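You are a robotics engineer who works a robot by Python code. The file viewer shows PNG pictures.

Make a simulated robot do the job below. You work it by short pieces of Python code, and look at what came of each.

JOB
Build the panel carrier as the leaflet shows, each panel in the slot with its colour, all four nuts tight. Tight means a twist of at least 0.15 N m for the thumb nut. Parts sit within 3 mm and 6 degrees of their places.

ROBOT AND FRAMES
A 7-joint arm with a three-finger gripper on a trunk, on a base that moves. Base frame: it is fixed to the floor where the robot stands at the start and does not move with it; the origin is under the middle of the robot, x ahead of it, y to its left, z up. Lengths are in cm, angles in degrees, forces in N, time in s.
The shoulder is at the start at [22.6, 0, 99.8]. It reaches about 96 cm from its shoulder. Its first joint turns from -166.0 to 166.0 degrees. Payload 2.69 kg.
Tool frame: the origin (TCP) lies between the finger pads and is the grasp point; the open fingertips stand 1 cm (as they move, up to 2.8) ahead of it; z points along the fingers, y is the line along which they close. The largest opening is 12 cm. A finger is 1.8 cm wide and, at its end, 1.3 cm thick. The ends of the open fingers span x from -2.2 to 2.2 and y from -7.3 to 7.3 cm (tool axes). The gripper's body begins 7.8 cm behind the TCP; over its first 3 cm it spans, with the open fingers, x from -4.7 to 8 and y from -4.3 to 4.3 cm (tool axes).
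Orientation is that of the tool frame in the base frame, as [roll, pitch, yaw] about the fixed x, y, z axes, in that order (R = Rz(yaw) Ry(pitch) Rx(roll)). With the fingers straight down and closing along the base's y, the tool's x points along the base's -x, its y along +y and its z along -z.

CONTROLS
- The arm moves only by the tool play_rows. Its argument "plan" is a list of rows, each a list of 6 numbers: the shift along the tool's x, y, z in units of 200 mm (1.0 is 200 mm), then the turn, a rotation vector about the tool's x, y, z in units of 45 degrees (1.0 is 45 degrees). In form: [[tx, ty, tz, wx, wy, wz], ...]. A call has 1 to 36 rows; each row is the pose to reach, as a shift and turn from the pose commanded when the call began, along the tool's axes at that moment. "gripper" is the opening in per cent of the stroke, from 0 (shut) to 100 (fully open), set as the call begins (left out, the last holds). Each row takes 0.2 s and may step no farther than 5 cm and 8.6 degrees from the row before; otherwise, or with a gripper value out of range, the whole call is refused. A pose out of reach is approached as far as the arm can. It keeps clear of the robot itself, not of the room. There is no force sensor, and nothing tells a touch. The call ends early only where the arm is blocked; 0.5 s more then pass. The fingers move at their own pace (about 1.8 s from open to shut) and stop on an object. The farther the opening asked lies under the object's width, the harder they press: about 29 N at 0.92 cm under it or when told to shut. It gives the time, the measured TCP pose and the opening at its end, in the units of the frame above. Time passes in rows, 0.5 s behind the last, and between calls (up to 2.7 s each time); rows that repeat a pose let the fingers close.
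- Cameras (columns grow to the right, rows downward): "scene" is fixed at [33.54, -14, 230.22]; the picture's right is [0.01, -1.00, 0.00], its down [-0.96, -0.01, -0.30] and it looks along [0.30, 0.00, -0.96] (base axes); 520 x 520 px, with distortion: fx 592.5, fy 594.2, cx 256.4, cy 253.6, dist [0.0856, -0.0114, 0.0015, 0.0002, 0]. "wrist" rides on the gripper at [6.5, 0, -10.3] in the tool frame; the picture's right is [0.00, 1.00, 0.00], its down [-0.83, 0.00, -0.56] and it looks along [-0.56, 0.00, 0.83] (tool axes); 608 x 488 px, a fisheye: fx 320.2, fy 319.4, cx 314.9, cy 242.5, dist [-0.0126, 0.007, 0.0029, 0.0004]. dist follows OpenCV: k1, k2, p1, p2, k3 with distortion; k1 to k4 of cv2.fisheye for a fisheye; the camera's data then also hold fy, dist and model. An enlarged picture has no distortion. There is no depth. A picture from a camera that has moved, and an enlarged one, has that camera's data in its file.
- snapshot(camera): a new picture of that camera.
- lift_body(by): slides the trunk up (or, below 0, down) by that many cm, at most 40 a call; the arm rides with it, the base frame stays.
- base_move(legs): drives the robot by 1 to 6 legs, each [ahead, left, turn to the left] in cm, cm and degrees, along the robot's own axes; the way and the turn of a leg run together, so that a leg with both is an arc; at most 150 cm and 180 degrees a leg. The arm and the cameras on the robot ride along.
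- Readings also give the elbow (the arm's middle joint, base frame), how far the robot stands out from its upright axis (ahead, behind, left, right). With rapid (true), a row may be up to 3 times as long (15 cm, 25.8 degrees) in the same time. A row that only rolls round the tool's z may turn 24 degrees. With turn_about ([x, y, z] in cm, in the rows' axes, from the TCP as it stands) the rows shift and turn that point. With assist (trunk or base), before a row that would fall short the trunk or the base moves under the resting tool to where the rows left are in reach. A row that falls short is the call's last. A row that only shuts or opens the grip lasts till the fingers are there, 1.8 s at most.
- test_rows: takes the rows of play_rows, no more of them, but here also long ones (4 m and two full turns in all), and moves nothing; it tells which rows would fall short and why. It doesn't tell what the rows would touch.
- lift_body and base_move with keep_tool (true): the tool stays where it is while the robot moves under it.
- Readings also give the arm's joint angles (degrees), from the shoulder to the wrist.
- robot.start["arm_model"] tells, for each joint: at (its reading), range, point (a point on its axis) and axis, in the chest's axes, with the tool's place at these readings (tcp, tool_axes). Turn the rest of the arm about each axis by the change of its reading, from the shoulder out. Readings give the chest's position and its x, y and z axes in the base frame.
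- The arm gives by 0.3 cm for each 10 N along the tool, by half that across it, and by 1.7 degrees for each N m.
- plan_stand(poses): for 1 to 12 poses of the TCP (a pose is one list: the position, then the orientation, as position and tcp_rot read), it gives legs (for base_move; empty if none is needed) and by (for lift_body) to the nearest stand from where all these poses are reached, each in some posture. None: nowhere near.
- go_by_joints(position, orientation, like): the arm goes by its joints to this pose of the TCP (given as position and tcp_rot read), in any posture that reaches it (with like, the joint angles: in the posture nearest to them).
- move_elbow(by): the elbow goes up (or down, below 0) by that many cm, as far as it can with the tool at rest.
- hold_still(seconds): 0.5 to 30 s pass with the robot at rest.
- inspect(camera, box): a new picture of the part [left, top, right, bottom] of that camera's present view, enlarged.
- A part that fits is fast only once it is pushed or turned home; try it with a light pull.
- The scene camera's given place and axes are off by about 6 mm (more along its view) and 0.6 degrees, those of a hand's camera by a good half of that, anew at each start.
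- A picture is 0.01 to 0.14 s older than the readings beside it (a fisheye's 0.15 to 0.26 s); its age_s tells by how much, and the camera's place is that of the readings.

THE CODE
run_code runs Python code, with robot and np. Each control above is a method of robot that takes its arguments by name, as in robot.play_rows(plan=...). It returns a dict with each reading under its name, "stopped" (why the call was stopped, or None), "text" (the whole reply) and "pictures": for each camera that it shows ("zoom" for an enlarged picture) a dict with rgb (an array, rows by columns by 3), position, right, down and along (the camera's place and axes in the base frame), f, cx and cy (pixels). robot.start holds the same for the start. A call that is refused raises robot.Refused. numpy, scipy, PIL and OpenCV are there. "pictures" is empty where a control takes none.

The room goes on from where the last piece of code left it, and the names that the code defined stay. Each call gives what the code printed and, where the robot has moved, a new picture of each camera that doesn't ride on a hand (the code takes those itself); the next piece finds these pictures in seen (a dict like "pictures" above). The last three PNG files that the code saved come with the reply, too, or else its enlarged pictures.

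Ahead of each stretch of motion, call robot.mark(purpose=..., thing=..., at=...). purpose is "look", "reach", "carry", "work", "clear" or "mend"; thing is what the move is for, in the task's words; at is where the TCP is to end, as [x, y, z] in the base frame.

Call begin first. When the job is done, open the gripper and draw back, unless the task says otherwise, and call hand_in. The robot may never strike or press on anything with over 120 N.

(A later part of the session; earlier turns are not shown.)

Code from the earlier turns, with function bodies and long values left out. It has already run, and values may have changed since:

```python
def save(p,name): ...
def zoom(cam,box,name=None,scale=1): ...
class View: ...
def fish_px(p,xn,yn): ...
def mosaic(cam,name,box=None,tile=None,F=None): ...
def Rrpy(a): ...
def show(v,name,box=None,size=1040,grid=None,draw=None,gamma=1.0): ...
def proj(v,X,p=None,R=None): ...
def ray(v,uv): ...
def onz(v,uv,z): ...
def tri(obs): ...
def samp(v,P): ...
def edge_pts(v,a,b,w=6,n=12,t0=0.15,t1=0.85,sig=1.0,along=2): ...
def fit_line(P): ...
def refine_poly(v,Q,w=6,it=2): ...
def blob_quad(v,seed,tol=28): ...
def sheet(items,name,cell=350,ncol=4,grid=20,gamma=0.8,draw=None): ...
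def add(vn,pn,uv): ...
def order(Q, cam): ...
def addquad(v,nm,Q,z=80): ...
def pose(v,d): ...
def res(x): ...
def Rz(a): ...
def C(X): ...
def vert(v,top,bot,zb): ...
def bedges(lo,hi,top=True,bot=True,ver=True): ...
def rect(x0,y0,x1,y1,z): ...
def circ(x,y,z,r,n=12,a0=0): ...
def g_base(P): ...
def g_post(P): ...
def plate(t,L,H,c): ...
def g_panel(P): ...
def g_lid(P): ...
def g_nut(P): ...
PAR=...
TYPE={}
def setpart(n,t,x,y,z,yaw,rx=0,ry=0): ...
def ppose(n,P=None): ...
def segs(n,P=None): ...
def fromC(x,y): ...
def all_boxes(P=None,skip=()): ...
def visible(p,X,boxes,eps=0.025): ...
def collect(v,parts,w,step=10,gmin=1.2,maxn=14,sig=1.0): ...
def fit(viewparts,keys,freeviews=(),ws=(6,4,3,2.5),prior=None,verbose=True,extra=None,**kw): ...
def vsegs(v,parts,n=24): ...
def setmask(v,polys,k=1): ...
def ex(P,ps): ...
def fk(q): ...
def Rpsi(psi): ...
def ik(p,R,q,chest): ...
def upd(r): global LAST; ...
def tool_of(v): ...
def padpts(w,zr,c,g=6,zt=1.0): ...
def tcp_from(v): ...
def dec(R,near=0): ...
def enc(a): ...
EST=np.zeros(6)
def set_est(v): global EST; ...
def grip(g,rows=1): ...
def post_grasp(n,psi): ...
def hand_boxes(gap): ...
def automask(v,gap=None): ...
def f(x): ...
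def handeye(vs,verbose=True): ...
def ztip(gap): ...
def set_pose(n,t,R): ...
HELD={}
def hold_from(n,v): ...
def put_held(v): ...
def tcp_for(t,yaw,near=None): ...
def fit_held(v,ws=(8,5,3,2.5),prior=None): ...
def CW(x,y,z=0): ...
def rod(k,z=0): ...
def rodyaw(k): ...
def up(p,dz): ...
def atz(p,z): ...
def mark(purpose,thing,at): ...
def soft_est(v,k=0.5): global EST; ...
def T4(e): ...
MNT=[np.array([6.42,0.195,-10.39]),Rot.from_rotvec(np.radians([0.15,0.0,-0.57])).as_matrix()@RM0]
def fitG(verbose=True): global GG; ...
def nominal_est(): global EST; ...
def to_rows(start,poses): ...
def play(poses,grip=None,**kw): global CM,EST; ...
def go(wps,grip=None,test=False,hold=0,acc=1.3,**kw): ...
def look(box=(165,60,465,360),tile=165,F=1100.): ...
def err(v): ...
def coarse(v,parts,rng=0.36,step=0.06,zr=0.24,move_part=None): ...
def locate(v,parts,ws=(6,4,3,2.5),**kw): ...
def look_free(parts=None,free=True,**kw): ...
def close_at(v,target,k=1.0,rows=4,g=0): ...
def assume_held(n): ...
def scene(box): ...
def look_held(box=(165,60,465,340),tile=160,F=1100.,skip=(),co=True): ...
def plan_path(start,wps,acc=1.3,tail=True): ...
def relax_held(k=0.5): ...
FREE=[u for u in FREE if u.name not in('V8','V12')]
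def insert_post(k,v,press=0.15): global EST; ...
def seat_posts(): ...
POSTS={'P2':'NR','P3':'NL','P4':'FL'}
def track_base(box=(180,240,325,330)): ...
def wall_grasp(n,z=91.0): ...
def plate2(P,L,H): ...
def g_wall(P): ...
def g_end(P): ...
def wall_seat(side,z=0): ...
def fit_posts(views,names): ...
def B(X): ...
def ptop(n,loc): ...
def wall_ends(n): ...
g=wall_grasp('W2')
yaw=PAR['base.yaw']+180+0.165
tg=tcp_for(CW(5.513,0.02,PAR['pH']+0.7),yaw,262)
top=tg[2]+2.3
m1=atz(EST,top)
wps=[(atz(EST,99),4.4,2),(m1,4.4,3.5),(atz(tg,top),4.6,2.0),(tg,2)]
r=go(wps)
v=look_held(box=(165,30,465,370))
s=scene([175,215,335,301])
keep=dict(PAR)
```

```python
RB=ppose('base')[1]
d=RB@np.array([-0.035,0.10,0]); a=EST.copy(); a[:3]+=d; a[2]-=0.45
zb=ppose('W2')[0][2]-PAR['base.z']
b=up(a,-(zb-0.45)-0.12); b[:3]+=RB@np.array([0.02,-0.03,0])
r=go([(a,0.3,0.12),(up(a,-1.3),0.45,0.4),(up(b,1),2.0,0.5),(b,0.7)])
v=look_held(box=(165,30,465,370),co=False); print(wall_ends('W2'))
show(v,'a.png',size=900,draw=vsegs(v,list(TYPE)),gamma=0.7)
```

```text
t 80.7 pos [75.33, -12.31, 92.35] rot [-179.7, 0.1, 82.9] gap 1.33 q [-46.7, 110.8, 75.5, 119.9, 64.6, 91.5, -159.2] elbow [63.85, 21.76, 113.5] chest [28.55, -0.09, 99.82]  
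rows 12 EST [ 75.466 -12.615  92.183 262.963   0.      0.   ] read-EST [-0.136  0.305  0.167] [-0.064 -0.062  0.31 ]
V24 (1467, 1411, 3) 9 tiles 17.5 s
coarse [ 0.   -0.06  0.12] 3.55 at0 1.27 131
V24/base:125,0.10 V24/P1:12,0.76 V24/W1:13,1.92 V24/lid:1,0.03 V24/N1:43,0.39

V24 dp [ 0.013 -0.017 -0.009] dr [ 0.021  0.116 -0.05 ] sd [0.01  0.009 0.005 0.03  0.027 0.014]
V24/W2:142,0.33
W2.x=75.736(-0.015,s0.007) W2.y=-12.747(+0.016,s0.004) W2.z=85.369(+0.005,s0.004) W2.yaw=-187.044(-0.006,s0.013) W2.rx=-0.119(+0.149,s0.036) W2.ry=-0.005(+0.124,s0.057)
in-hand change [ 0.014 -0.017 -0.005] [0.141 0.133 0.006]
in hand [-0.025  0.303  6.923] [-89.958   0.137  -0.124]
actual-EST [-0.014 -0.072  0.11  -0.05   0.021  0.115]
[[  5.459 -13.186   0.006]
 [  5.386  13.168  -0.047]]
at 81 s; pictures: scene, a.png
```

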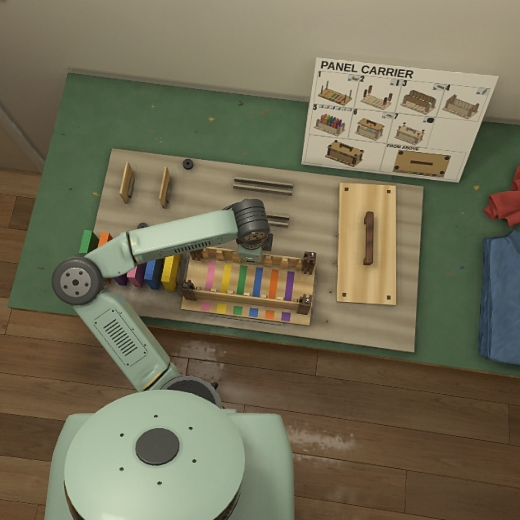

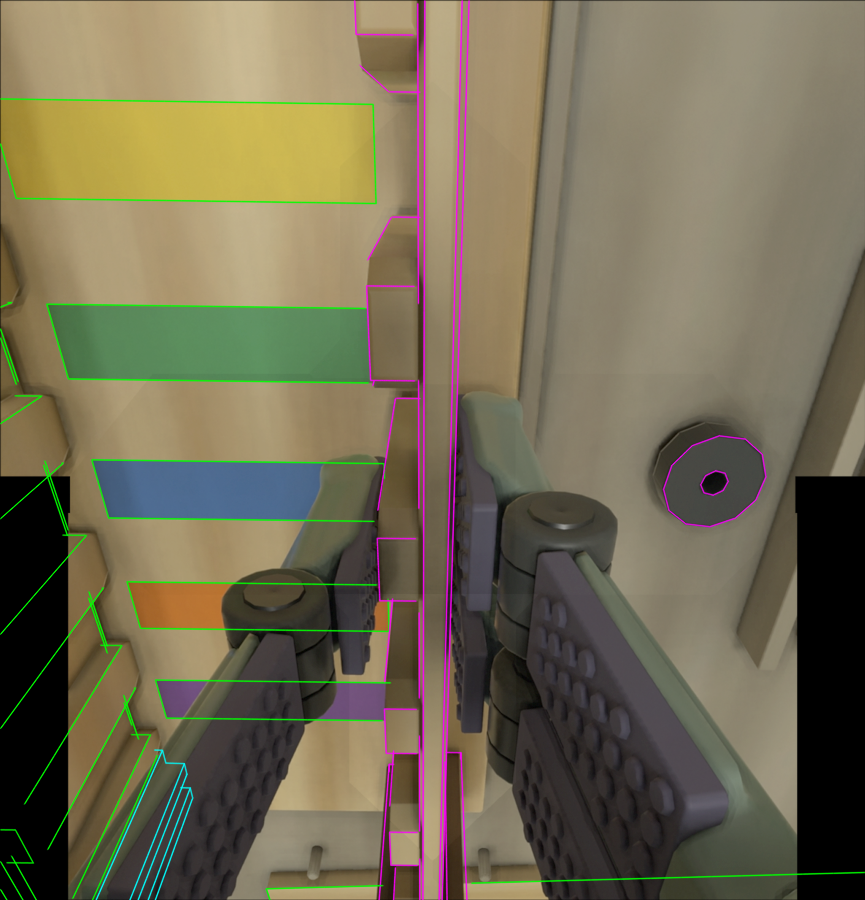

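```python
HELD['n']=None; PAR['W2.z']=PAR['base.z']; PAR['W2.rx']=0; PAR['W2.ry']=0
mark('clear','second side wall',EST)
grip(26); fitG(False); nominal_est()
def end_grasp(n,z=91.0):
    t,R=ppose(n); return np.r_[t[:2],z,PAR[n+'.yaw']+90,0,0]
g=end_grasp('E1'); print(g)
mark('reach','first end wall',g)
r=go([(atz(EST,102.5),3.5,3),(atz(g,99.5),4.6,4),(g,2.8)])
v=look_free(); show(v,'a.png',size=1100,draw=vsegs(v,list(TYPE)),gamma=0.8)
s=scene([170,228,330,330])
fit([(s,['base'])],['base.x','base.y','base.yaw'],[],ws=(4,3,2.5)); seat_posts(); fit_posts([s],list(POSTS))
for n in POSTS: print(n,'hole top',B(ptop(n,[0,0])),'groove x',B(ptop(n,[1.2,0])),'groove y',B(ptop(n,[0,1.2])))
fit([(s,['W1','W2'])],[n+'.'+k for n in('W1','W2') for k in('x','y','yaw')],[],ws=(3,2.5,2)); print(wall_ends('W1'),wall_ends('W2'))
show(s,'b.png',size=1300,draw=vsegs(s,['base','W1','W2']+list(POSTS)),gamma=0.8)
```

```text
t 81.5 pos [75.22, -12.42, 92.11] rot [-179.8, 0.2, 82.9] gap 3.16 q [-46.7, 110.7, 75.7, 120.2, 64.9, 91.3, -159.4] elbow [63.78, 21.52, 113.36] chest [28.57, -0.09, 99.81]  
nominal-EST [ 0.006 -0.004  0.001 -0.001  0.005  0.002]
[ 94.806  10.122  91.    172.571   0.      0.   ]
t 86.3 pos [94.6, 10.34, 90.89] rot [179.8, 0.1, -7.2] gap 3.16 q [-52.6, 102.2, 81.9, 81.8, 78.7, 99.6, -23.9] elbow [62.27, 25.65, 107.61] chest [28.57, -0.09, 99.76]  
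rows 22 EST [ 94.806  10.122  91.    172.571   0.      0.   ] read-EST [-0.206  0.218 -0.11 ] [ 0.229 -0.186  0.124]
V25 (1244, 1301, 3) 4 tiles 10.4 s
coarse [ 0.06 -0.18  0.12] 2.54 at0 1.26 106
V25/E1:112,0.37 V25/E2:3,2.35 V25/yellow:3,1.30 V25/blue:20,0.45 V25/pink:17,1.15 V25/purple:4,1.00 V25/N3:17,0.38

V25 dp [-0.018  0.072 -0.111] dr [-0.08   0.167  0.267] sd [0.006 0.005 0.016 0.026 0.034 0.014]
actual-EST [ 0.007 -0.152  0.026  0.267 -0.081  0.167]
S9 (611, 958, 3) 6 tiles 9.1 s
S9/base:338,0.15
base.x=70.357(-0.001,s0.003) base.y=-12.059(-0.000,s0.002) base.yaw=-7.202(+0.000,s0.017)
S9/P2:58,0.16 S9/P3:65,0.36 S9/P4:86,0.31 S9/P1:84,0.40
P2.x=63.081(-0.019,s0.011) P2.y=-25.493(+0.008,s0.014) P2.yaw=-8.826(-1.624,s0.302) P2.rx=-0.015(-0.015,s0.098) P2.ry=0.041(+0.041,s0.073) P3.x=66.629(-0.042,s0.012) P3.y=2.803(+0.037,s0.014) P3.yaw=-97.581(-0.379,s0.370) P3.rx=-0.128(-0.128,s0.101) P3.ry=0.091(+0.091,s0.081) P4.x=77.584(-0.029,s0.016) P4.y=1.373(-0.010,s0.012) P4.yaw=-188.175(-0.974,s0.336) P4.rx=-0.101(-0.101,s0.079) P4.ry=-0.010(-0.010,s0.093) P1.x=74.016(-0.025,s0.015) P1.y=-26.842(+0.042,s0.014) P1.yaw=-276.333(+0.869,s0.338) P1.rx=-0.003(-0.003,s0.086) P1.ry=-0.037(-0.037,s0.089)
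P2 hole top [ -5.527 -14.236  10.401] groove x [ -4.328 -14.27   10.4  ] groove y [ -5.493 -13.037  10.401]
P3 hole top [-5.548 14.302 10.401] groove x [-5.556 13.102 10.404] groove y [-4.348 14.295 10.4  ]
P4 hole top [ 5.483 14.25  10.401] groove x [ 4.283 14.27  10.401] groove y [ 5.462 13.05  10.403]
P1 hole top [  5.478 -14.208  10.401] groove x [  5.459 -13.008  10.401] groove y [  4.278 -14.226  10.4  ]
S9/W1:105,0.56 S9/W2:153,0.52
W1.x=64.860(-0.002,s0.005) W1.y=-11.434(+0.002,s0.008) W1.yaw=-6.910(-0.013,s0.040) W2.x=75.719(-0.017,s0.005) W2.y=-12.751(-0.004,s0.006) W2.yaw=-187.079(-0.035,s0.039)
[[ -5.599  13.108   0.   ]
 [ -5.465 -13.246   0.   ]] [[  5.435 -13.191   0.   ]
 [  5.379  13.163   0.   ]]
at 86 s; pictures: scene, a.png, b.png
```

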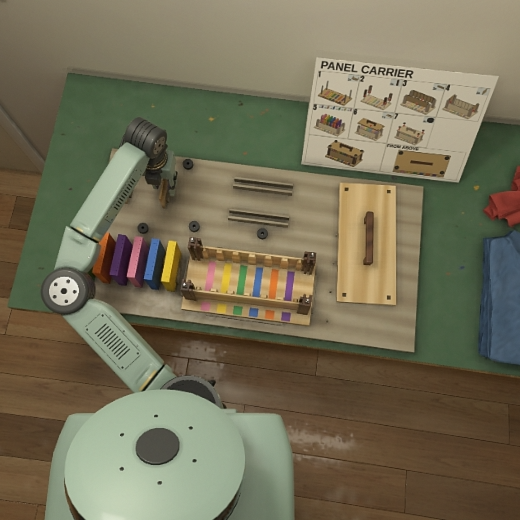

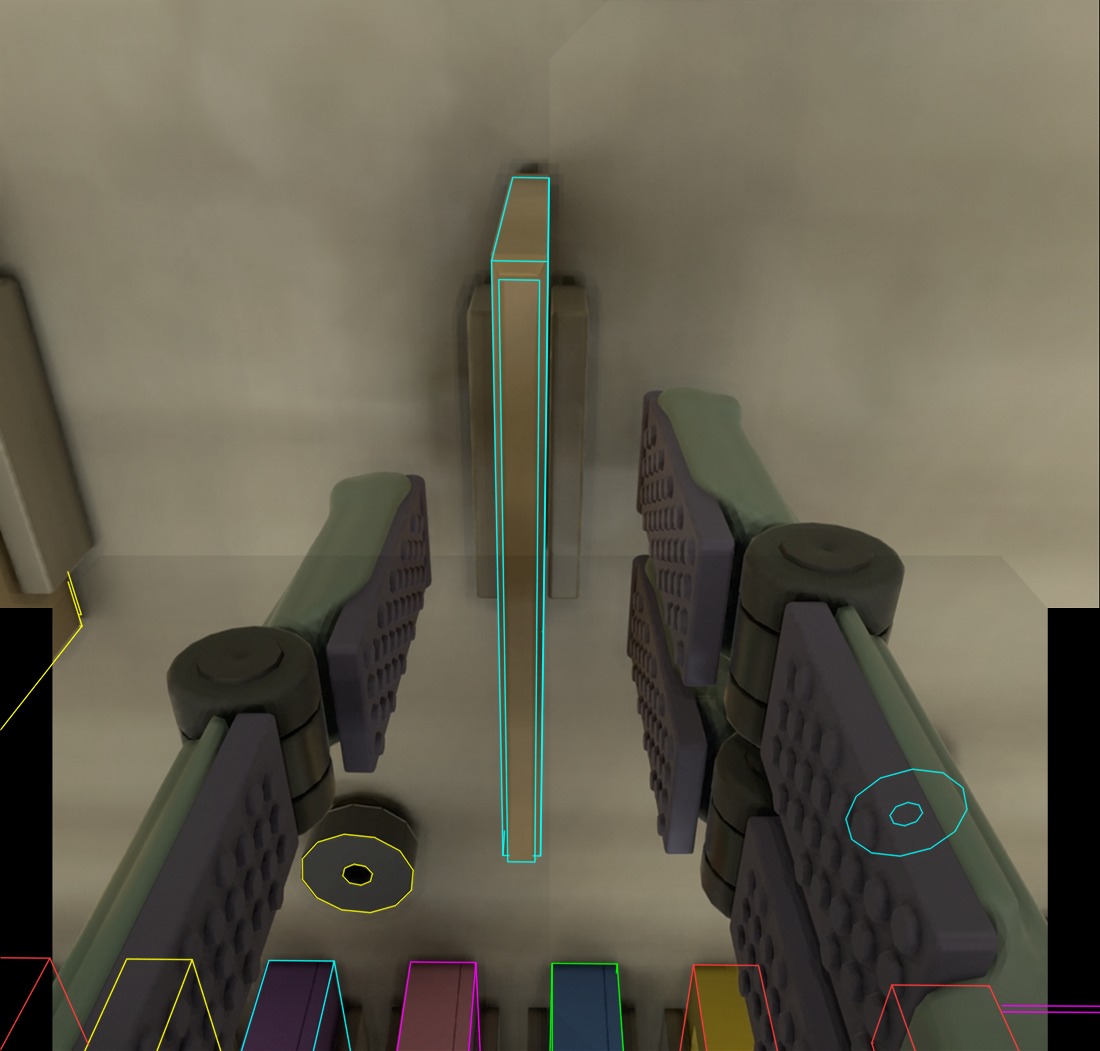

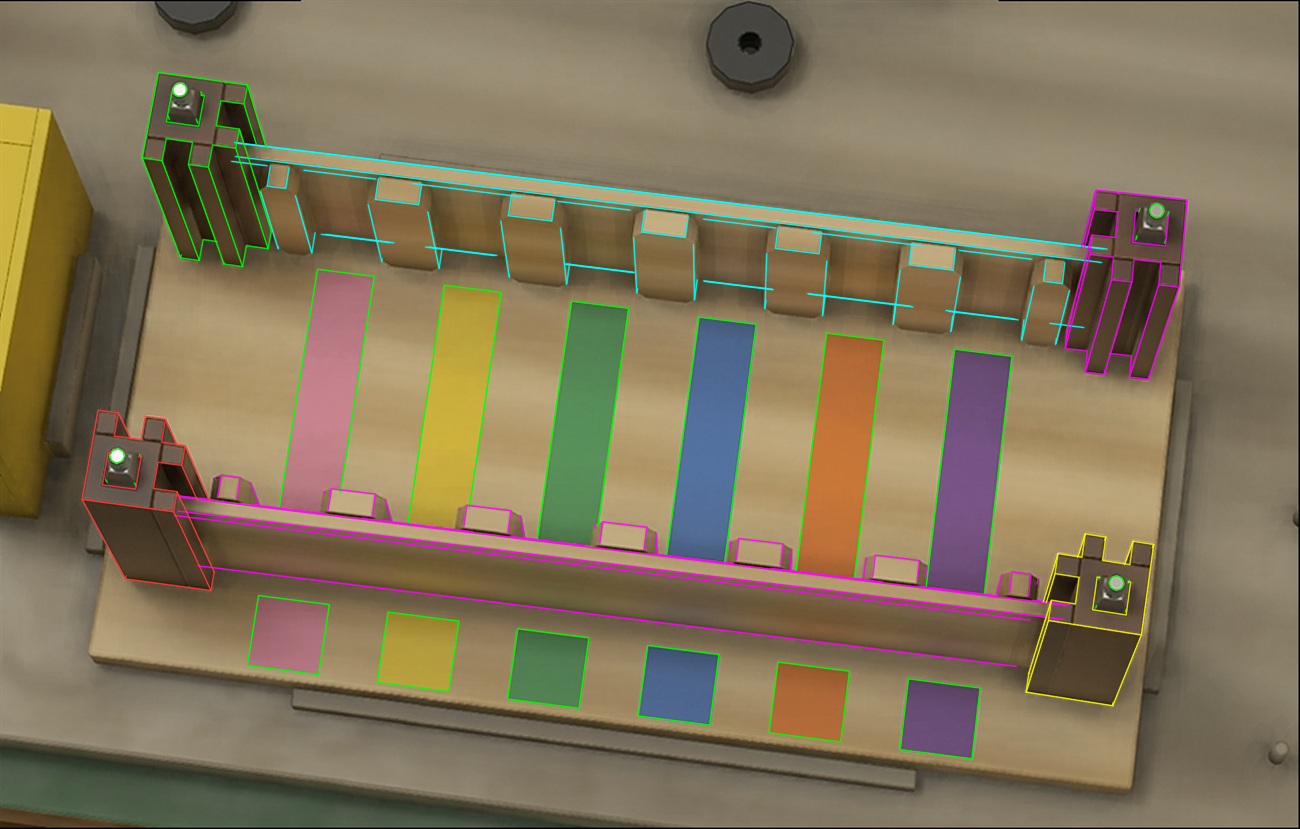

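```python
r=close_at(v,g,k=0.7)
assert 0.25<r['finger_gap']<0.8
assume_held('E1'); fitG(False); nominal_est()
yaw=PAR['base.yaw']+90+0.2; seat=(-0.025,-14.248)
tg=tcp_for(CW(*seat,PAR['pH']+0.7),yaw,172); print(tg)
mark('carry','first end wall into the right grooves',up(tg,-11.1))
mid=atz(EST+(tg-EST)*0.3,tg[2]+2.2)
r=go([(atz(EST,99),4.4,4),(mid,4.5,5),(up(tg,2.2),4.5,2.0),(tg,2)])
v=look_held(box=(165,40,465,360)); FREE.append(v); print('wrist says',wall_ends('E1'),PAR['E1.rx'],PAR['E1.ry'])
show(v,'a.png',size=1100,draw=vsegs(v,list(TYPE)),gamma=0.7)
```

```text
actual-EST [ 0.007 -0.152  0.026  0.267 -0.081  0.167]
t 87.2 pos [94.73, 10.39, 90.91] rot [179.8, 0.1, -7.2] gap 0.6 q [-52.7, 102.2, 81.9, 81.7, 78.7, 99.6, -23.7] elbow [62.56, 25.77, 107.75] chest [28.57, -0.09, 99.76]  
rows 4 EST [ 94.806  10.122  91.    172.571   0.      0.   ] read-EST [-0.076  0.268 -0.09 ] [ 0.229 -0.186  0.124]
nominal-EST [-0.004  0.091 -0.03  -0.189  0.045 -0.111]
[ 68.546 -26.192 103.515 172.998   0.      0.   ]
t 91.0 pos [68.43, -25.96, 103.45] rot [-179.7, 0.2, -6.7] gap 0.6 q [-22.9, 117.9, 66.0, 107.9, 55.3, 101.7, -87.9] elbow [68.35, 8.9, 117.98] chest [28.57, -0.09, 99.8]  
rows 18 EST [ 68.546 -26.192 103.515 172.998   0.      0.   ] read-EST [-0.116  0.232 -0.065] [0.301 0.321 0.164]
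V26 (1360, 1371, 3) 9 tiles 21.5 s
coarse [-0.12 -0.06  0.12] 3.46 at0 2.23 292
V26/base:136,0.12 V26/P1:116,0.64 V26/P2:5,0.69 V26/W1:128,1.23 V26/W2:89,0.70 V26/lid:29,0.14

V26 dp [ 0.037 -0.05  -0.031] dr [0.23  0.039 0.233] sd [0.006 0.005 0.007 0.013 0.017 0.01 ]
coarse [ 0.   -0.08  0.32] 3.17 at0 1.62 31
V26/E1:70,0.39
E1.x=68.526(+0.079,s0.005) E1.y=-26.221(-0.043,s0.005) E1.z=96.708(+0.440,s0.009) E1.yaw=83.218(-0.013,s0.038) E1.rx=-0.038(-0.268,s0.041) E1.ry=0.060(+0.021,s0.037)
in-hand change [ 0.074 -0.046 -0.12 ] [-0.269  0.011  0.013]
in hand [ 0.074 -0.046  6.904] [-90.013   0.269   0.011]
actual-EST [-0.094 -0.094  0.097  0.233  0.23   0.039]
wrist says [[ -4.476 -14.312  11.322]
 [  4.394 -14.247  11.314]] -0.03815253687014676 0.06018281067246613
at 91 s; pictures: scene, a.png
```

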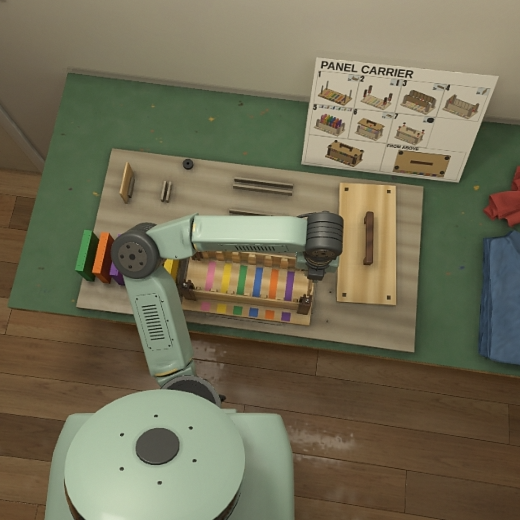

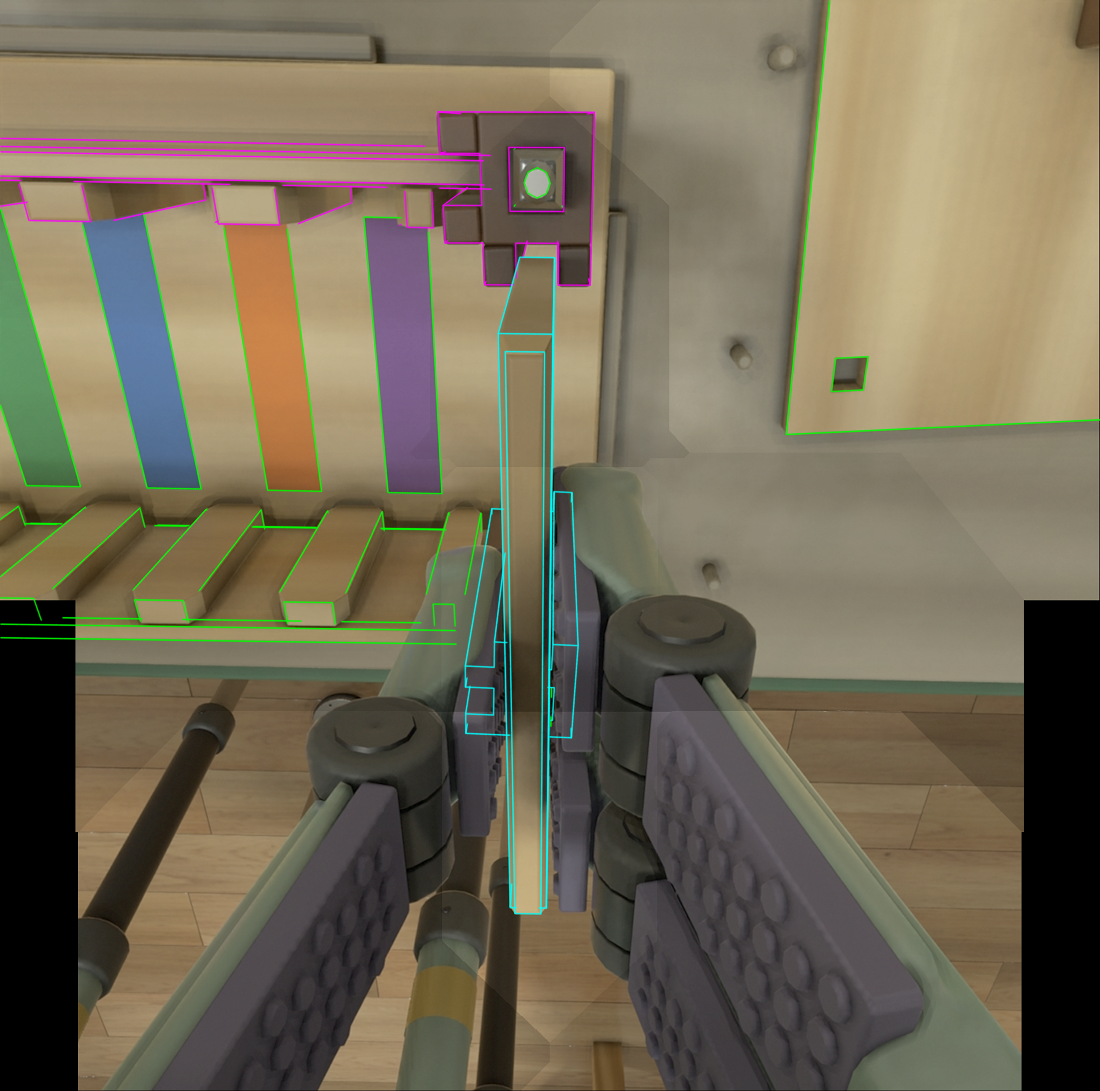

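```python
def drop_in(n,seat,v,entry,press=0.12,slow=1.3):
    # shift only (no turn): centre over the seat, enter slowly, then go down
    t=B(ppose(n)[0]); RB=ppose('base')[1]; d=RB@np.array([seat[0]-t[0],seat[1]-t[1],0]); print('correction',d)
    a=EST.copy(); a[:3]+=d*0.9; a[2]-=max(0,t[2]-entry-0.3); b=atz(a,EST[2]-t[2]-press)
    return go([(a,0.45,0.15),(up(a,-slow),0.5,0.4),(up(b,1),2.0,0.5),(b,0.7)])
r=drop_in('E1',seat,v,PAR['pH'])
v=look_held(box=(165,40,465,360),co=False); print(wall_ends('E1'))
show(v,'a.png',size=900,draw=vsegs(v,list(TYPE)),gamma=0.7)
```

```text
correction [0.02  0.029 0.   ]
t 93.6 pos [68.49, -25.98, 92.35] rot [179.9, 0.1, -6.7] gap 0.6 q [-23.7, 110.7, 75.9, 118.7, 65.1, 91.5, -91.3] elbow [70.56, 10.18, 113.42] chest [28.55, -0.08, 99.8]  
rows 12 EST [ 68.563 -26.165  92.077 172.998   0.      0.   ] read-EST [-0.073  0.185  0.273] [ 0.302 -0.088  0.111]
V27 (1360, 1371, 3) 9 tiles 21.2 s
coarse [-0.12 -0.12  0.12] 2.82 at0 0.69 220
V27/base:70,0.44 V27/P1:191,1.02 V27/P2:15,0.88 V27/W1:13,2.12 V27/W2:39,0.39 V27/lid:22,0.27

V27 dp [0.042 0.022 0.057] dr [-0.199  0.075  0.232] sd [0.002 0.002 0.003 0.01  0.011 0.011]
V27/E1:28,0.37
E1.x=68.492(-0.046,s0.117) E1.y=-26.423(-0.111,s0.017) E1.z=85.338(-0.017,s0.100) E1.yaw=83.295(+0.078,s0.080) E1.rx=-1.331(-0.863,s0.162) E1.ry=0.416(+0.321,s1.197)
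in-hand change [-0.032  0.115  0.017] [-0.895 -0.217 -0.077]
in hand [0.041 0.069 6.921] [-89.936   1.164  -0.206]
actual-EST [-0.095 -0.16   0.182  0.232 -0.2    0.074]
[[ -4.483 -14.522  -0.032]
 [  4.386 -14.446  -0.072]]
at 94 s; pictures: scene, a.png
```

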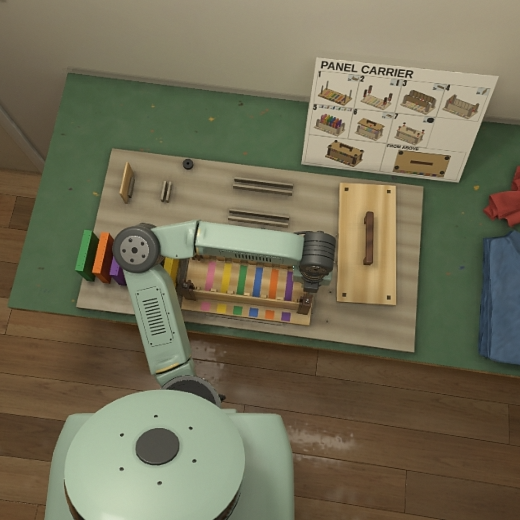

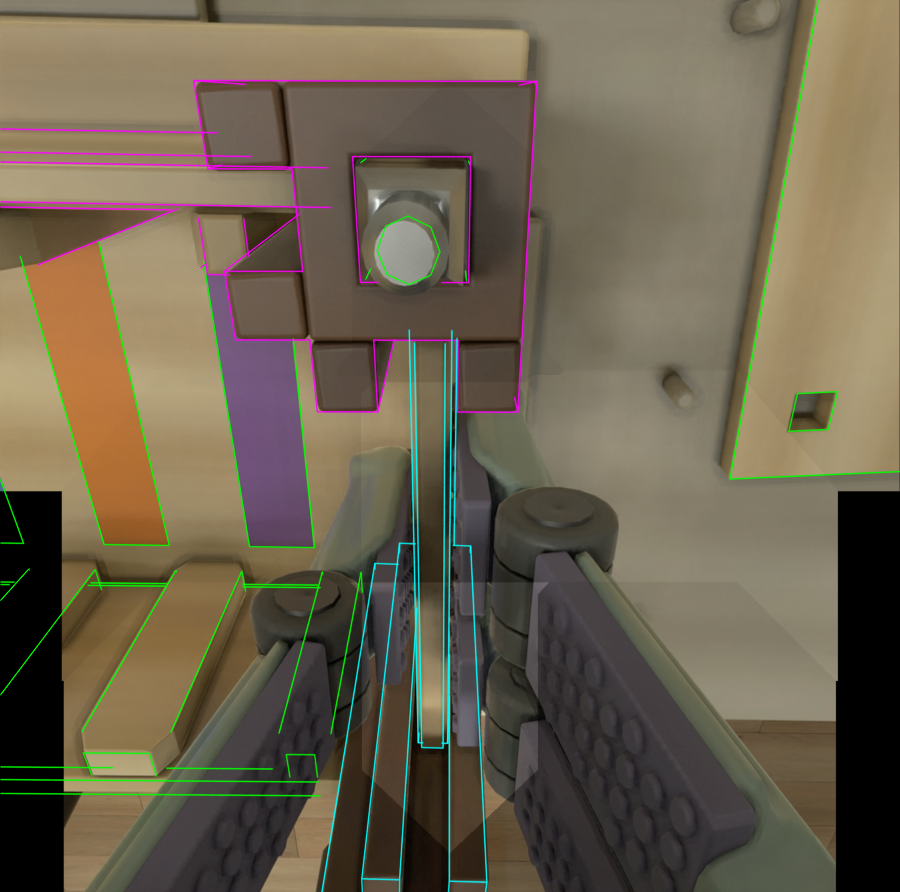

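```python
HELD['n']=None; set_pose('E1',CW(-0.03,-14.29,0),Rz(np.radians(PAR['base.yaw']+90.3)))
mark('clear','first end wall',EST)
grip(20); fitG(False); nominal_est()
g=end_grasp('E2'); print(g)
mark('reach','second end wall',g)
mid=atz(EST+(g-EST)*0.7,102.5)
r=go([(atz(EST,102.8),3.5,2.5),(mid,4.6,5),(atz(g,98.5),4.6,3.5),(g,2.8)])
v=look_free(); show(v,'a.png',size=1100,draw=vsegs(v,list(TYPE)),gamma=0.7)
s=scene([170,228,330,330])
fit([(s,['base'])],['base.x','base.y','base.yaw'],[],ws=(4,3,2.5)); seat_posts(); fit_posts([s],list(POSTS))
for n in POSTS: print(n,'hole top',B(ptop(n,[0,0])),'groove x',B(ptop(n,[1.2,0])),'groove y',B(ptop(n,[0,1.2])))
fit([(s,['W1','W2','E1'])],[n+'.'+k for n in('W1','W2','E1') for k in('x','y','yaw')],[],ws=(3,2.5,2)); print(wall_ends('W1'),wall_ends('W2'),wall_ends('E1'))
show(s,'b.png',size=1300,draw=vsegs(s,['base','W1','W2','E1']+list(POSTS)),gamma=0.8)
```

```text
t 94.4 pos [68.51, -25.97, 91.99] rot [179.9, 0.1, -6.7] gap 2.39 q [-23.7, 110.6, 76.2, 118.9, 65.2, 91.3, -91.4] elbow [70.68, 10.31, 113.16] chest [28.57, -0.09, 99.78]  
nominal-EST [-0.006 -0.007  0.007  0.008  0.005  0.006]
[ 96.099  20.081  91.    172.483   0.      0.   ]
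t 99.4 pos [96.05, 20.27, 90.91] rot [-179.9, -0.2, -7.4] gap 2.39 q [-56.0, 101.2, 82.3, 71.2, 81.8, 100.7, -9.5] elbow [60.96, 26.68, 107.15] chest [28.46, -0.05, 99.75]  
rows 23 EST [ 96.099  20.081  91.    172.483   0.      0.   ] read-EST [-0.049  0.189 -0.09 ] [ 0.118  0.073 -0.211]
V28 (1244, 1301, 3) 4 tiles 9.0 s
coarse [-0.24  0.   -0.24] 2.54 at0 2.36 85
V28/E2:91,0.68 V28/purple:11,1.76 V28/orange:17,0.65 V28/green:9,0.76

V28 dp [-0.033  0.053 -0.034] dr [-0.121 -0.061  0.181] sd [0.008 0.008 0.02  0.042 0.039 0.019]
actual-EST [-0.265  0.012 -0.282  0.181 -0.121 -0.061]
S10 (611, 958, 3) 6 tiles 6.0 s
S10/base:338,0.15
base.x=70.357(+0.000,s0.003) base.y=-12.059(+0.000,s0.002) base.yaw=-7.203(-0.002,s0.017)
S10/P2:60,0.22 S10/P3:65,0.31 S10/P4:86,0.30 S10/P1:80,0.45
P2.x=63.081(-0.019,s0.011) P2.y=-25.512(-0.011,s0.014) P2.yaw=-9.269(-2.066,s0.307) P2.rx=0.160(+0.160,s0.096) P2.ry=0.032(+0.032,s0.075) P3.x=66.629(-0.043,s0.012) P3.y=2.803(+0.037,s0.014) P3.yaw=-97.605(-0.402,s0.368) P3.rx=-0.130(-0.130,s0.100) P3.ry=0.102(+0.102,s0.080) P4.x=77.584(-0.029,s0.016) P4.y=1.373(-0.010,s0.012) P4.yaw=-188.202(-0.999,s0.336) P4.rx=-0.099(-0.099,s0.079) P4.ry=-0.012(-0.012,s0.093) P1.x=74.035(-0.006,s0.017) P1.y=-26.859(+0.025,s0.013) P1.yaw=-275.976(+1.227,s0.364) P1.rx=0.019(+0.019,s0.085) P1.ry=-0.041(-0.041,s0.098)
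P2 hole top [ -5.522 -14.287  10.401] groove x [ -4.323 -14.331  10.4  ] groove y [ -5.479 -13.088  10.404]
P3 hole top [-5.546 14.303 10.401] groove x [-5.554 13.103 10.404] groove y [-4.346 14.295 10.399]
P4 hole top [ 5.482 14.25  10.401] groove x [ 4.283 14.271 10.401] groove y [ 5.461 13.05  10.403]
P1 hole top [  5.498 -14.226  10.401] groove x [  5.473 -13.026  10.402] groove y [  4.299 -14.252  10.4  ]
S10/W1:104,0.57 S10/W2:149,0.51 S10/E1:59,0.85
W1.x=64.859(-0.001,s0.005) W1.y=-11.435(-0.000,s0.008) W1.yaw=-6.926(-0.016,s0.040) W2.x=75.719(-0.000,s0.005) W2.y=-12.752(-0.001,s0.006) W2.yaw=-187.080(-0.002,s0.039) E1.x=68.559(+0.024,s0.028) E1.y=-26.293(-0.060,s0.007) E1.yaw=82.903(-0.195,s0.136)
[[ -5.597  13.107   0.   ]
 [ -5.469 -13.247   0.   ]] [[  5.435 -13.192   0.   ]
 [  5.378  13.162   0.   ]] [[ -4.434 -14.355   0.   ]
 [  4.436 -14.339   0.   ]]
at 99 s; pictures: scene, a.png, b.png
```

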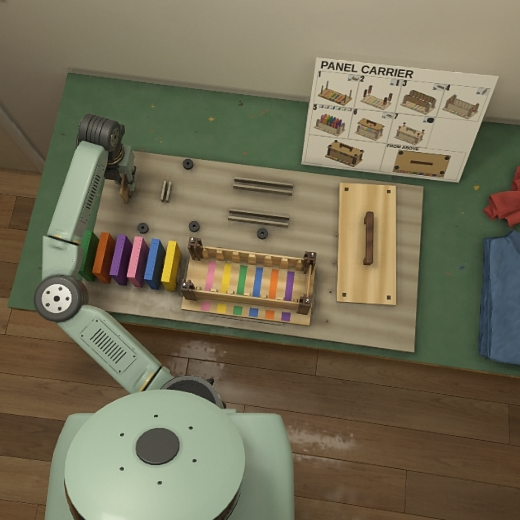

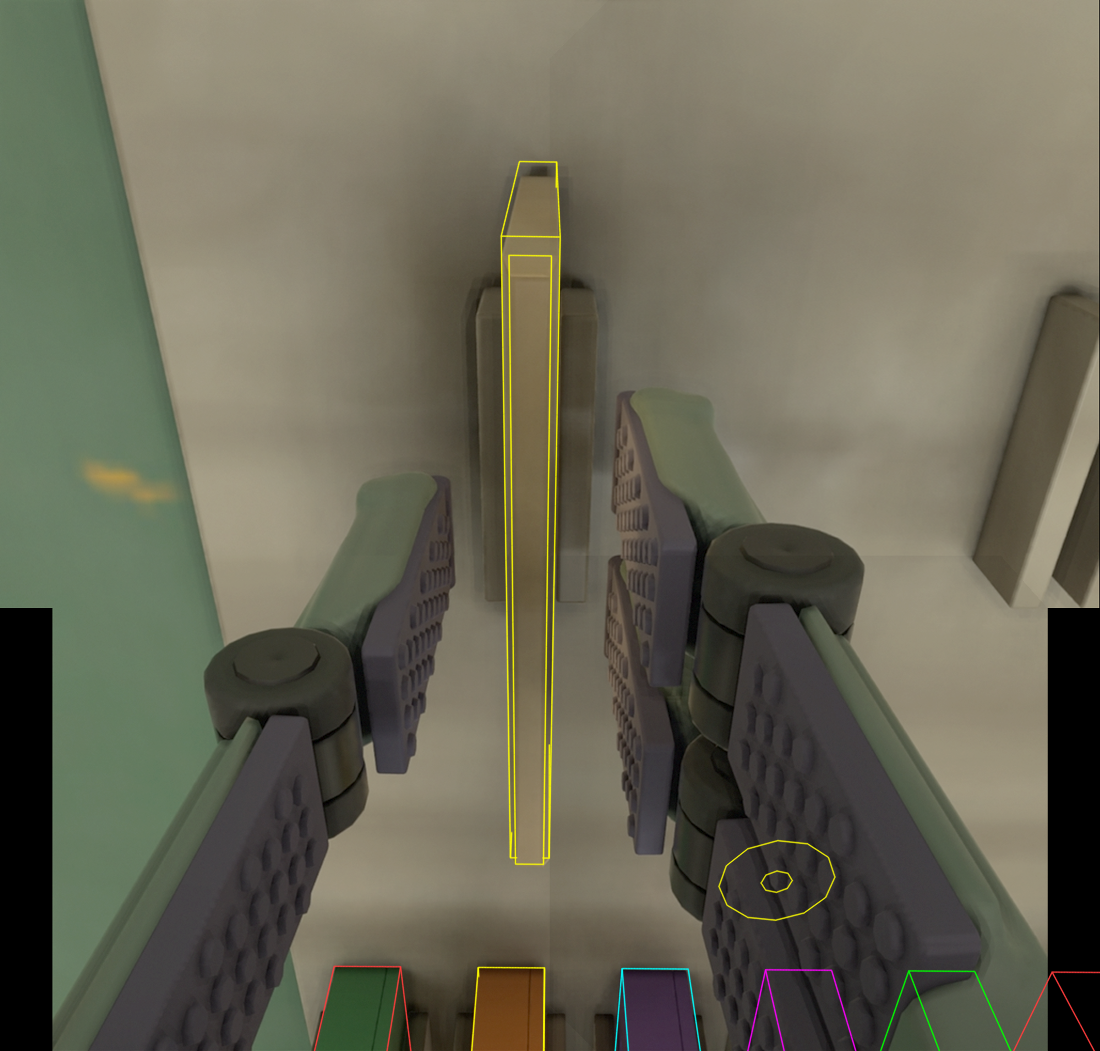

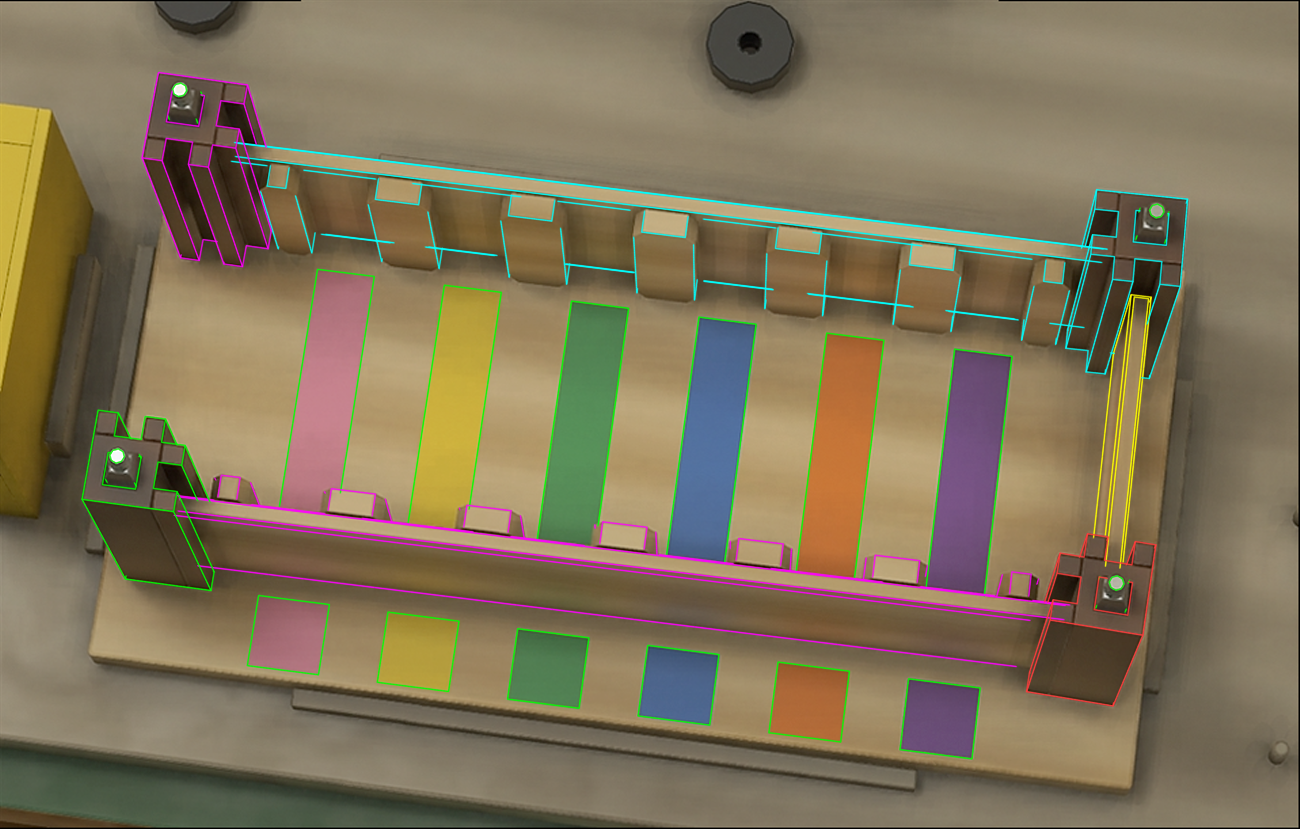

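```python
R=enc(EST[3:]); v.p=EST[:3]+R@MNT[0]; v.R=R@MNT[1]
fit([(v,list(TYPE))],[],[v],ws=(10,7,4,3,2.5),prior={v.name:(0.15,0.1)}); d=err(v)
show(v,'b.png',size=800,draw=vsegs(v,list(TYPE)),gamma=0.7)
assert np.abs(d[:3]).max()<0.2
r=close_at(v,g,k=0.7)
assert 0.25<r['finger_gap']<0.8
assume_held('E2'); fitG(False); nominal_est()
yaw=PAR['base.yaw']+90-0.2; seat=(-0.03,14.283)
tg=tcp_for(CW(*seat,PAR['pH']+0.7),yaw,172); print(tg)
mark('carry','second end wall into the left grooves',up(tg,-11.1))
mid=atz(EST+(tg-EST)*0.3,tg[2]+2.2)
r=go([(atz(EST,99),4.4,4),(mid,4.5,5),(up(tg,2.2),4.5,2.0),(tg,2)])
v=look_held(box=(165,40,465,360)); FREE.append(v); print('wrist says',wall_ends('E2'),PAR['E2.rx'],PAR['E2.ry'])
show(v,'a.png',size=1100,draw=vsegs(v,list(TYPE)),gamma=0.7)
```

```text
V28/E2:93,0.51 V28/purple:11,0.63 V28/orange:17,0.57 V28/green:9,0.80

V28 dp [-0.039  0.008 -0.103] dr [-0.04  -0.059  0.215] sd [0.005 0.007 0.013 0.034 0.027 0.017]
actual-EST [-0.032 -0.023 -0.11   0.215 -0.04  -0.059]
actual-EST [-0.032 -0.023 -0.11   0.215 -0.04  -0.059]
t 100.3 pos [95.96, 20.23, 90.93] rot [-179.9, -0.2, -7.4] gap 0.59 q [-56.0, 101.3, 82.2, 71.1, 81.8, 100.7, -9.5] elbow [60.96, 26.68, 107.15] chest [28.47, -0.05, 99.74]  
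rows 4 EST [ 96.099  20.081  91.    172.483   0.      0.   ] read-EST [-0.139  0.149 -0.07 ] [ 0.118  0.073 -0.211]
nominal-EST [ 0.012  0.015  0.09  -0.138  0.007  0.048]
[ 72.118   2.115 103.515 172.597   0.      0.   ]
t 103.7 pos [72.06, 2.43, 103.4] rot [-179.9, -0.1, -7.4] gap 0.59 q [-73.1, 114.4, 57.6, 117.9, 52.5, 103.7, -49.4] elbow [50.6, 29.85, 116.32] chest [28.47, -0.05, 99.74]  
rows 15 EST [ 72.118   2.115 103.515 172.597   0.      0.   ] read-EST [-0.058  0.315 -0.115] [ 0.003  0.086 -0.112]
V29 (1360, 1371, 3) 9 tiles 16.1 s
coarse [-0.12  0.    0.  ] 3.47 at0 2.59 399
V29/base:135,0.11 V29/P3:1,0.17 V29/P4:117,1.15 V29/W1:90,1.06 V29/W2:95,0.63 V29/yellow:106,0.29 V29/blue:95,0.35 V29/pink:26,0.58

V29 dp [-0.039  0.001  0.044] dr [ 0.017 -0.157  0.045] sd [0.005 0.005 0.004 0.011 0.014 0.006]
coarse [ 0.   -0.08  0.16] 3.23 at0 1.86 30
V29/E2:70,0.26
E2.x=72.013(+0.007,s0.005) E2.y=2.158(-0.038,s0.004) E2.z=96.609(+0.251,s0.009) E2.yaw=82.688(+0.047,s0.036) E2.rx=-0.212(-0.228,s0.039) E2.ry=0.142(+0.299,s0.037)
in-hand change [ 0.002 -0.043 -0.091] [-0.265 -0.268 -0.047]
in hand [ 0.002 -0.043  6.933] [-89.953   0.265  -0.268]
actual-EST [-0.132 -0.001  0.027  0.045  0.017 -0.157]
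wrist says [[-4.574 14.321 11.228]
 [ 4.295 14.304 11.21 ]] -0.21154459413814158 0.14221754995643232
at 104 s; pictures: scene, b.png, a.png
```

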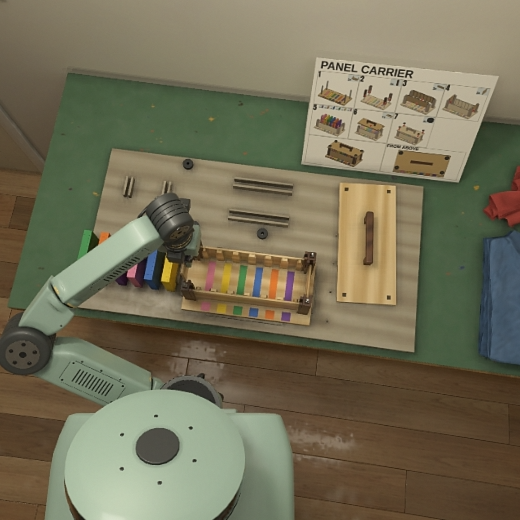

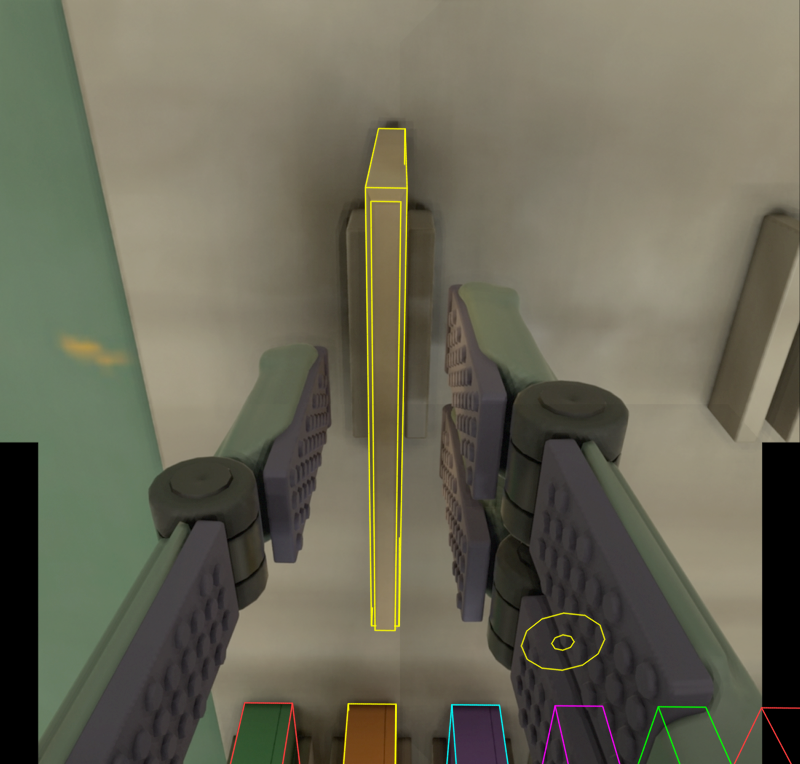

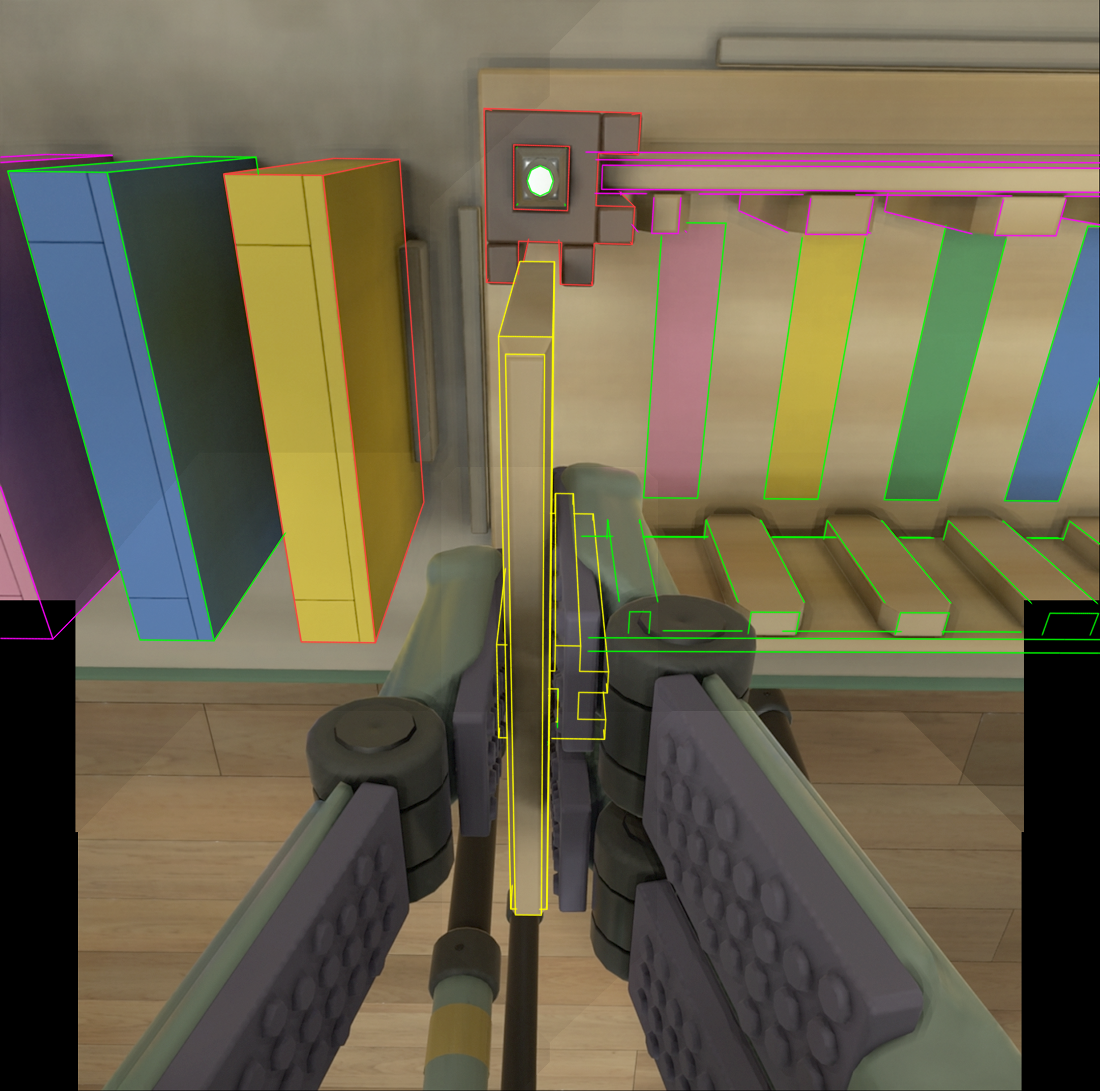

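```python
def tool_pt(v,uv,x):
    d=MNT[1]@np.array([(uv[0]-v.cx)/v.f,(uv[1]-v.cy)/v.f,1]); return MNT[0]+d*(x-MNT[0][0])/d[0]
k=1371/1100
for uv in[(641,478),(644,520),(655,560),(672,597),(757,660)]: print('two-finger side',tool_pt(v,np.array(uv)*k,1.9),tool_pt(v,np.array(uv)*k,1.4))
for uv in[(428,565),(425,595),(405,645),(381,697),(307,750)]: print('single',tool_pt(v,np.array(uv)*k,0.6),tool_pt(v,np.array(uv)*k,0.1))
r=drop_in('E2',seat,v,PAR['pH'])
v=look(box=(165,40,465,360),tile=160); put_held(v); locate(v,['base','W1','W2','yellow','blue','P4']); put_held(v); err(v); print(wall_ends('E2'))
show(v,'a.png',size=900,draw=vsegs(v,list(TYPE)),gamma=0.7)
```

```text
two-finger side [1.9   1.62  2.965] [1.4   1.777 4.442]
two-finger side [1.9   1.515 1.225] [1.4   1.662 2.51 ]
two-finger side [ 1.9    1.537 -0.117] [1.4   1.686 1.019]
two-finger side [ 1.9    1.633 -1.156] [ 1.4    1.792 -0.134]
two-finger side [ 1.9    2.34  -2.584] [ 1.4    2.577 -1.721]
single [ 0.6   -1.701  2.553] [ 0.1   -1.864  3.665]
single [ 0.6   -1.621  1.483] [ 0.1   -1.777  2.503]
single [ 0.6   -1.708 -0.032] [ 0.1   -1.872  0.858]
single [ 0.6   -1.822 -1.328] [ 0.1   -1.995 -0.55 ]
single [ 0.6   -2.469 -2.436] [ 0.1   -2.698 -1.753]
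correction [ 0.105 -0.043  0.   ]
t 106.0 pos [72.11, 2.36, 92.33] rot [-179.9, -0.2, -7.4] gap 0.59 q [-73.4, 107.0, 69.3, 129.0, 64.0, 94.5, -52.6] elbow [51.61, 31.49, 111.51] chest [28.53, -0.08, 99.75]  
rows 11 EST [ 72.212   2.076  92.176 172.597   0.      0.   ] read-EST [-0.102  0.284  0.154] [ 0.003  0.073 -0.211]
V30 (1360, 1371, 3) 9 tiles 15.9 s
coarse [-0.18 -0.06  0.24] 2.33 at0 0.96 247
V30/base:54,0.26 V30/W2:54,0.94 V30/yellow:30,0.31 V30/blue:2,0.25 V30/P4:162,1.10

V30 dp [-0.026  0.017 -0.008] dr [-0.075 -0.272  0.104] sd [0.002 0.002 0.003 0.012 0.015 0.017]
actual-EST [-0.158 -0.068  0.201  0.104 -0.075 -0.272]
[[-4.478 14.211  0.053]
 [ 4.391 14.203  0.055]]
at 106 s; pictures: scene, a.png
```

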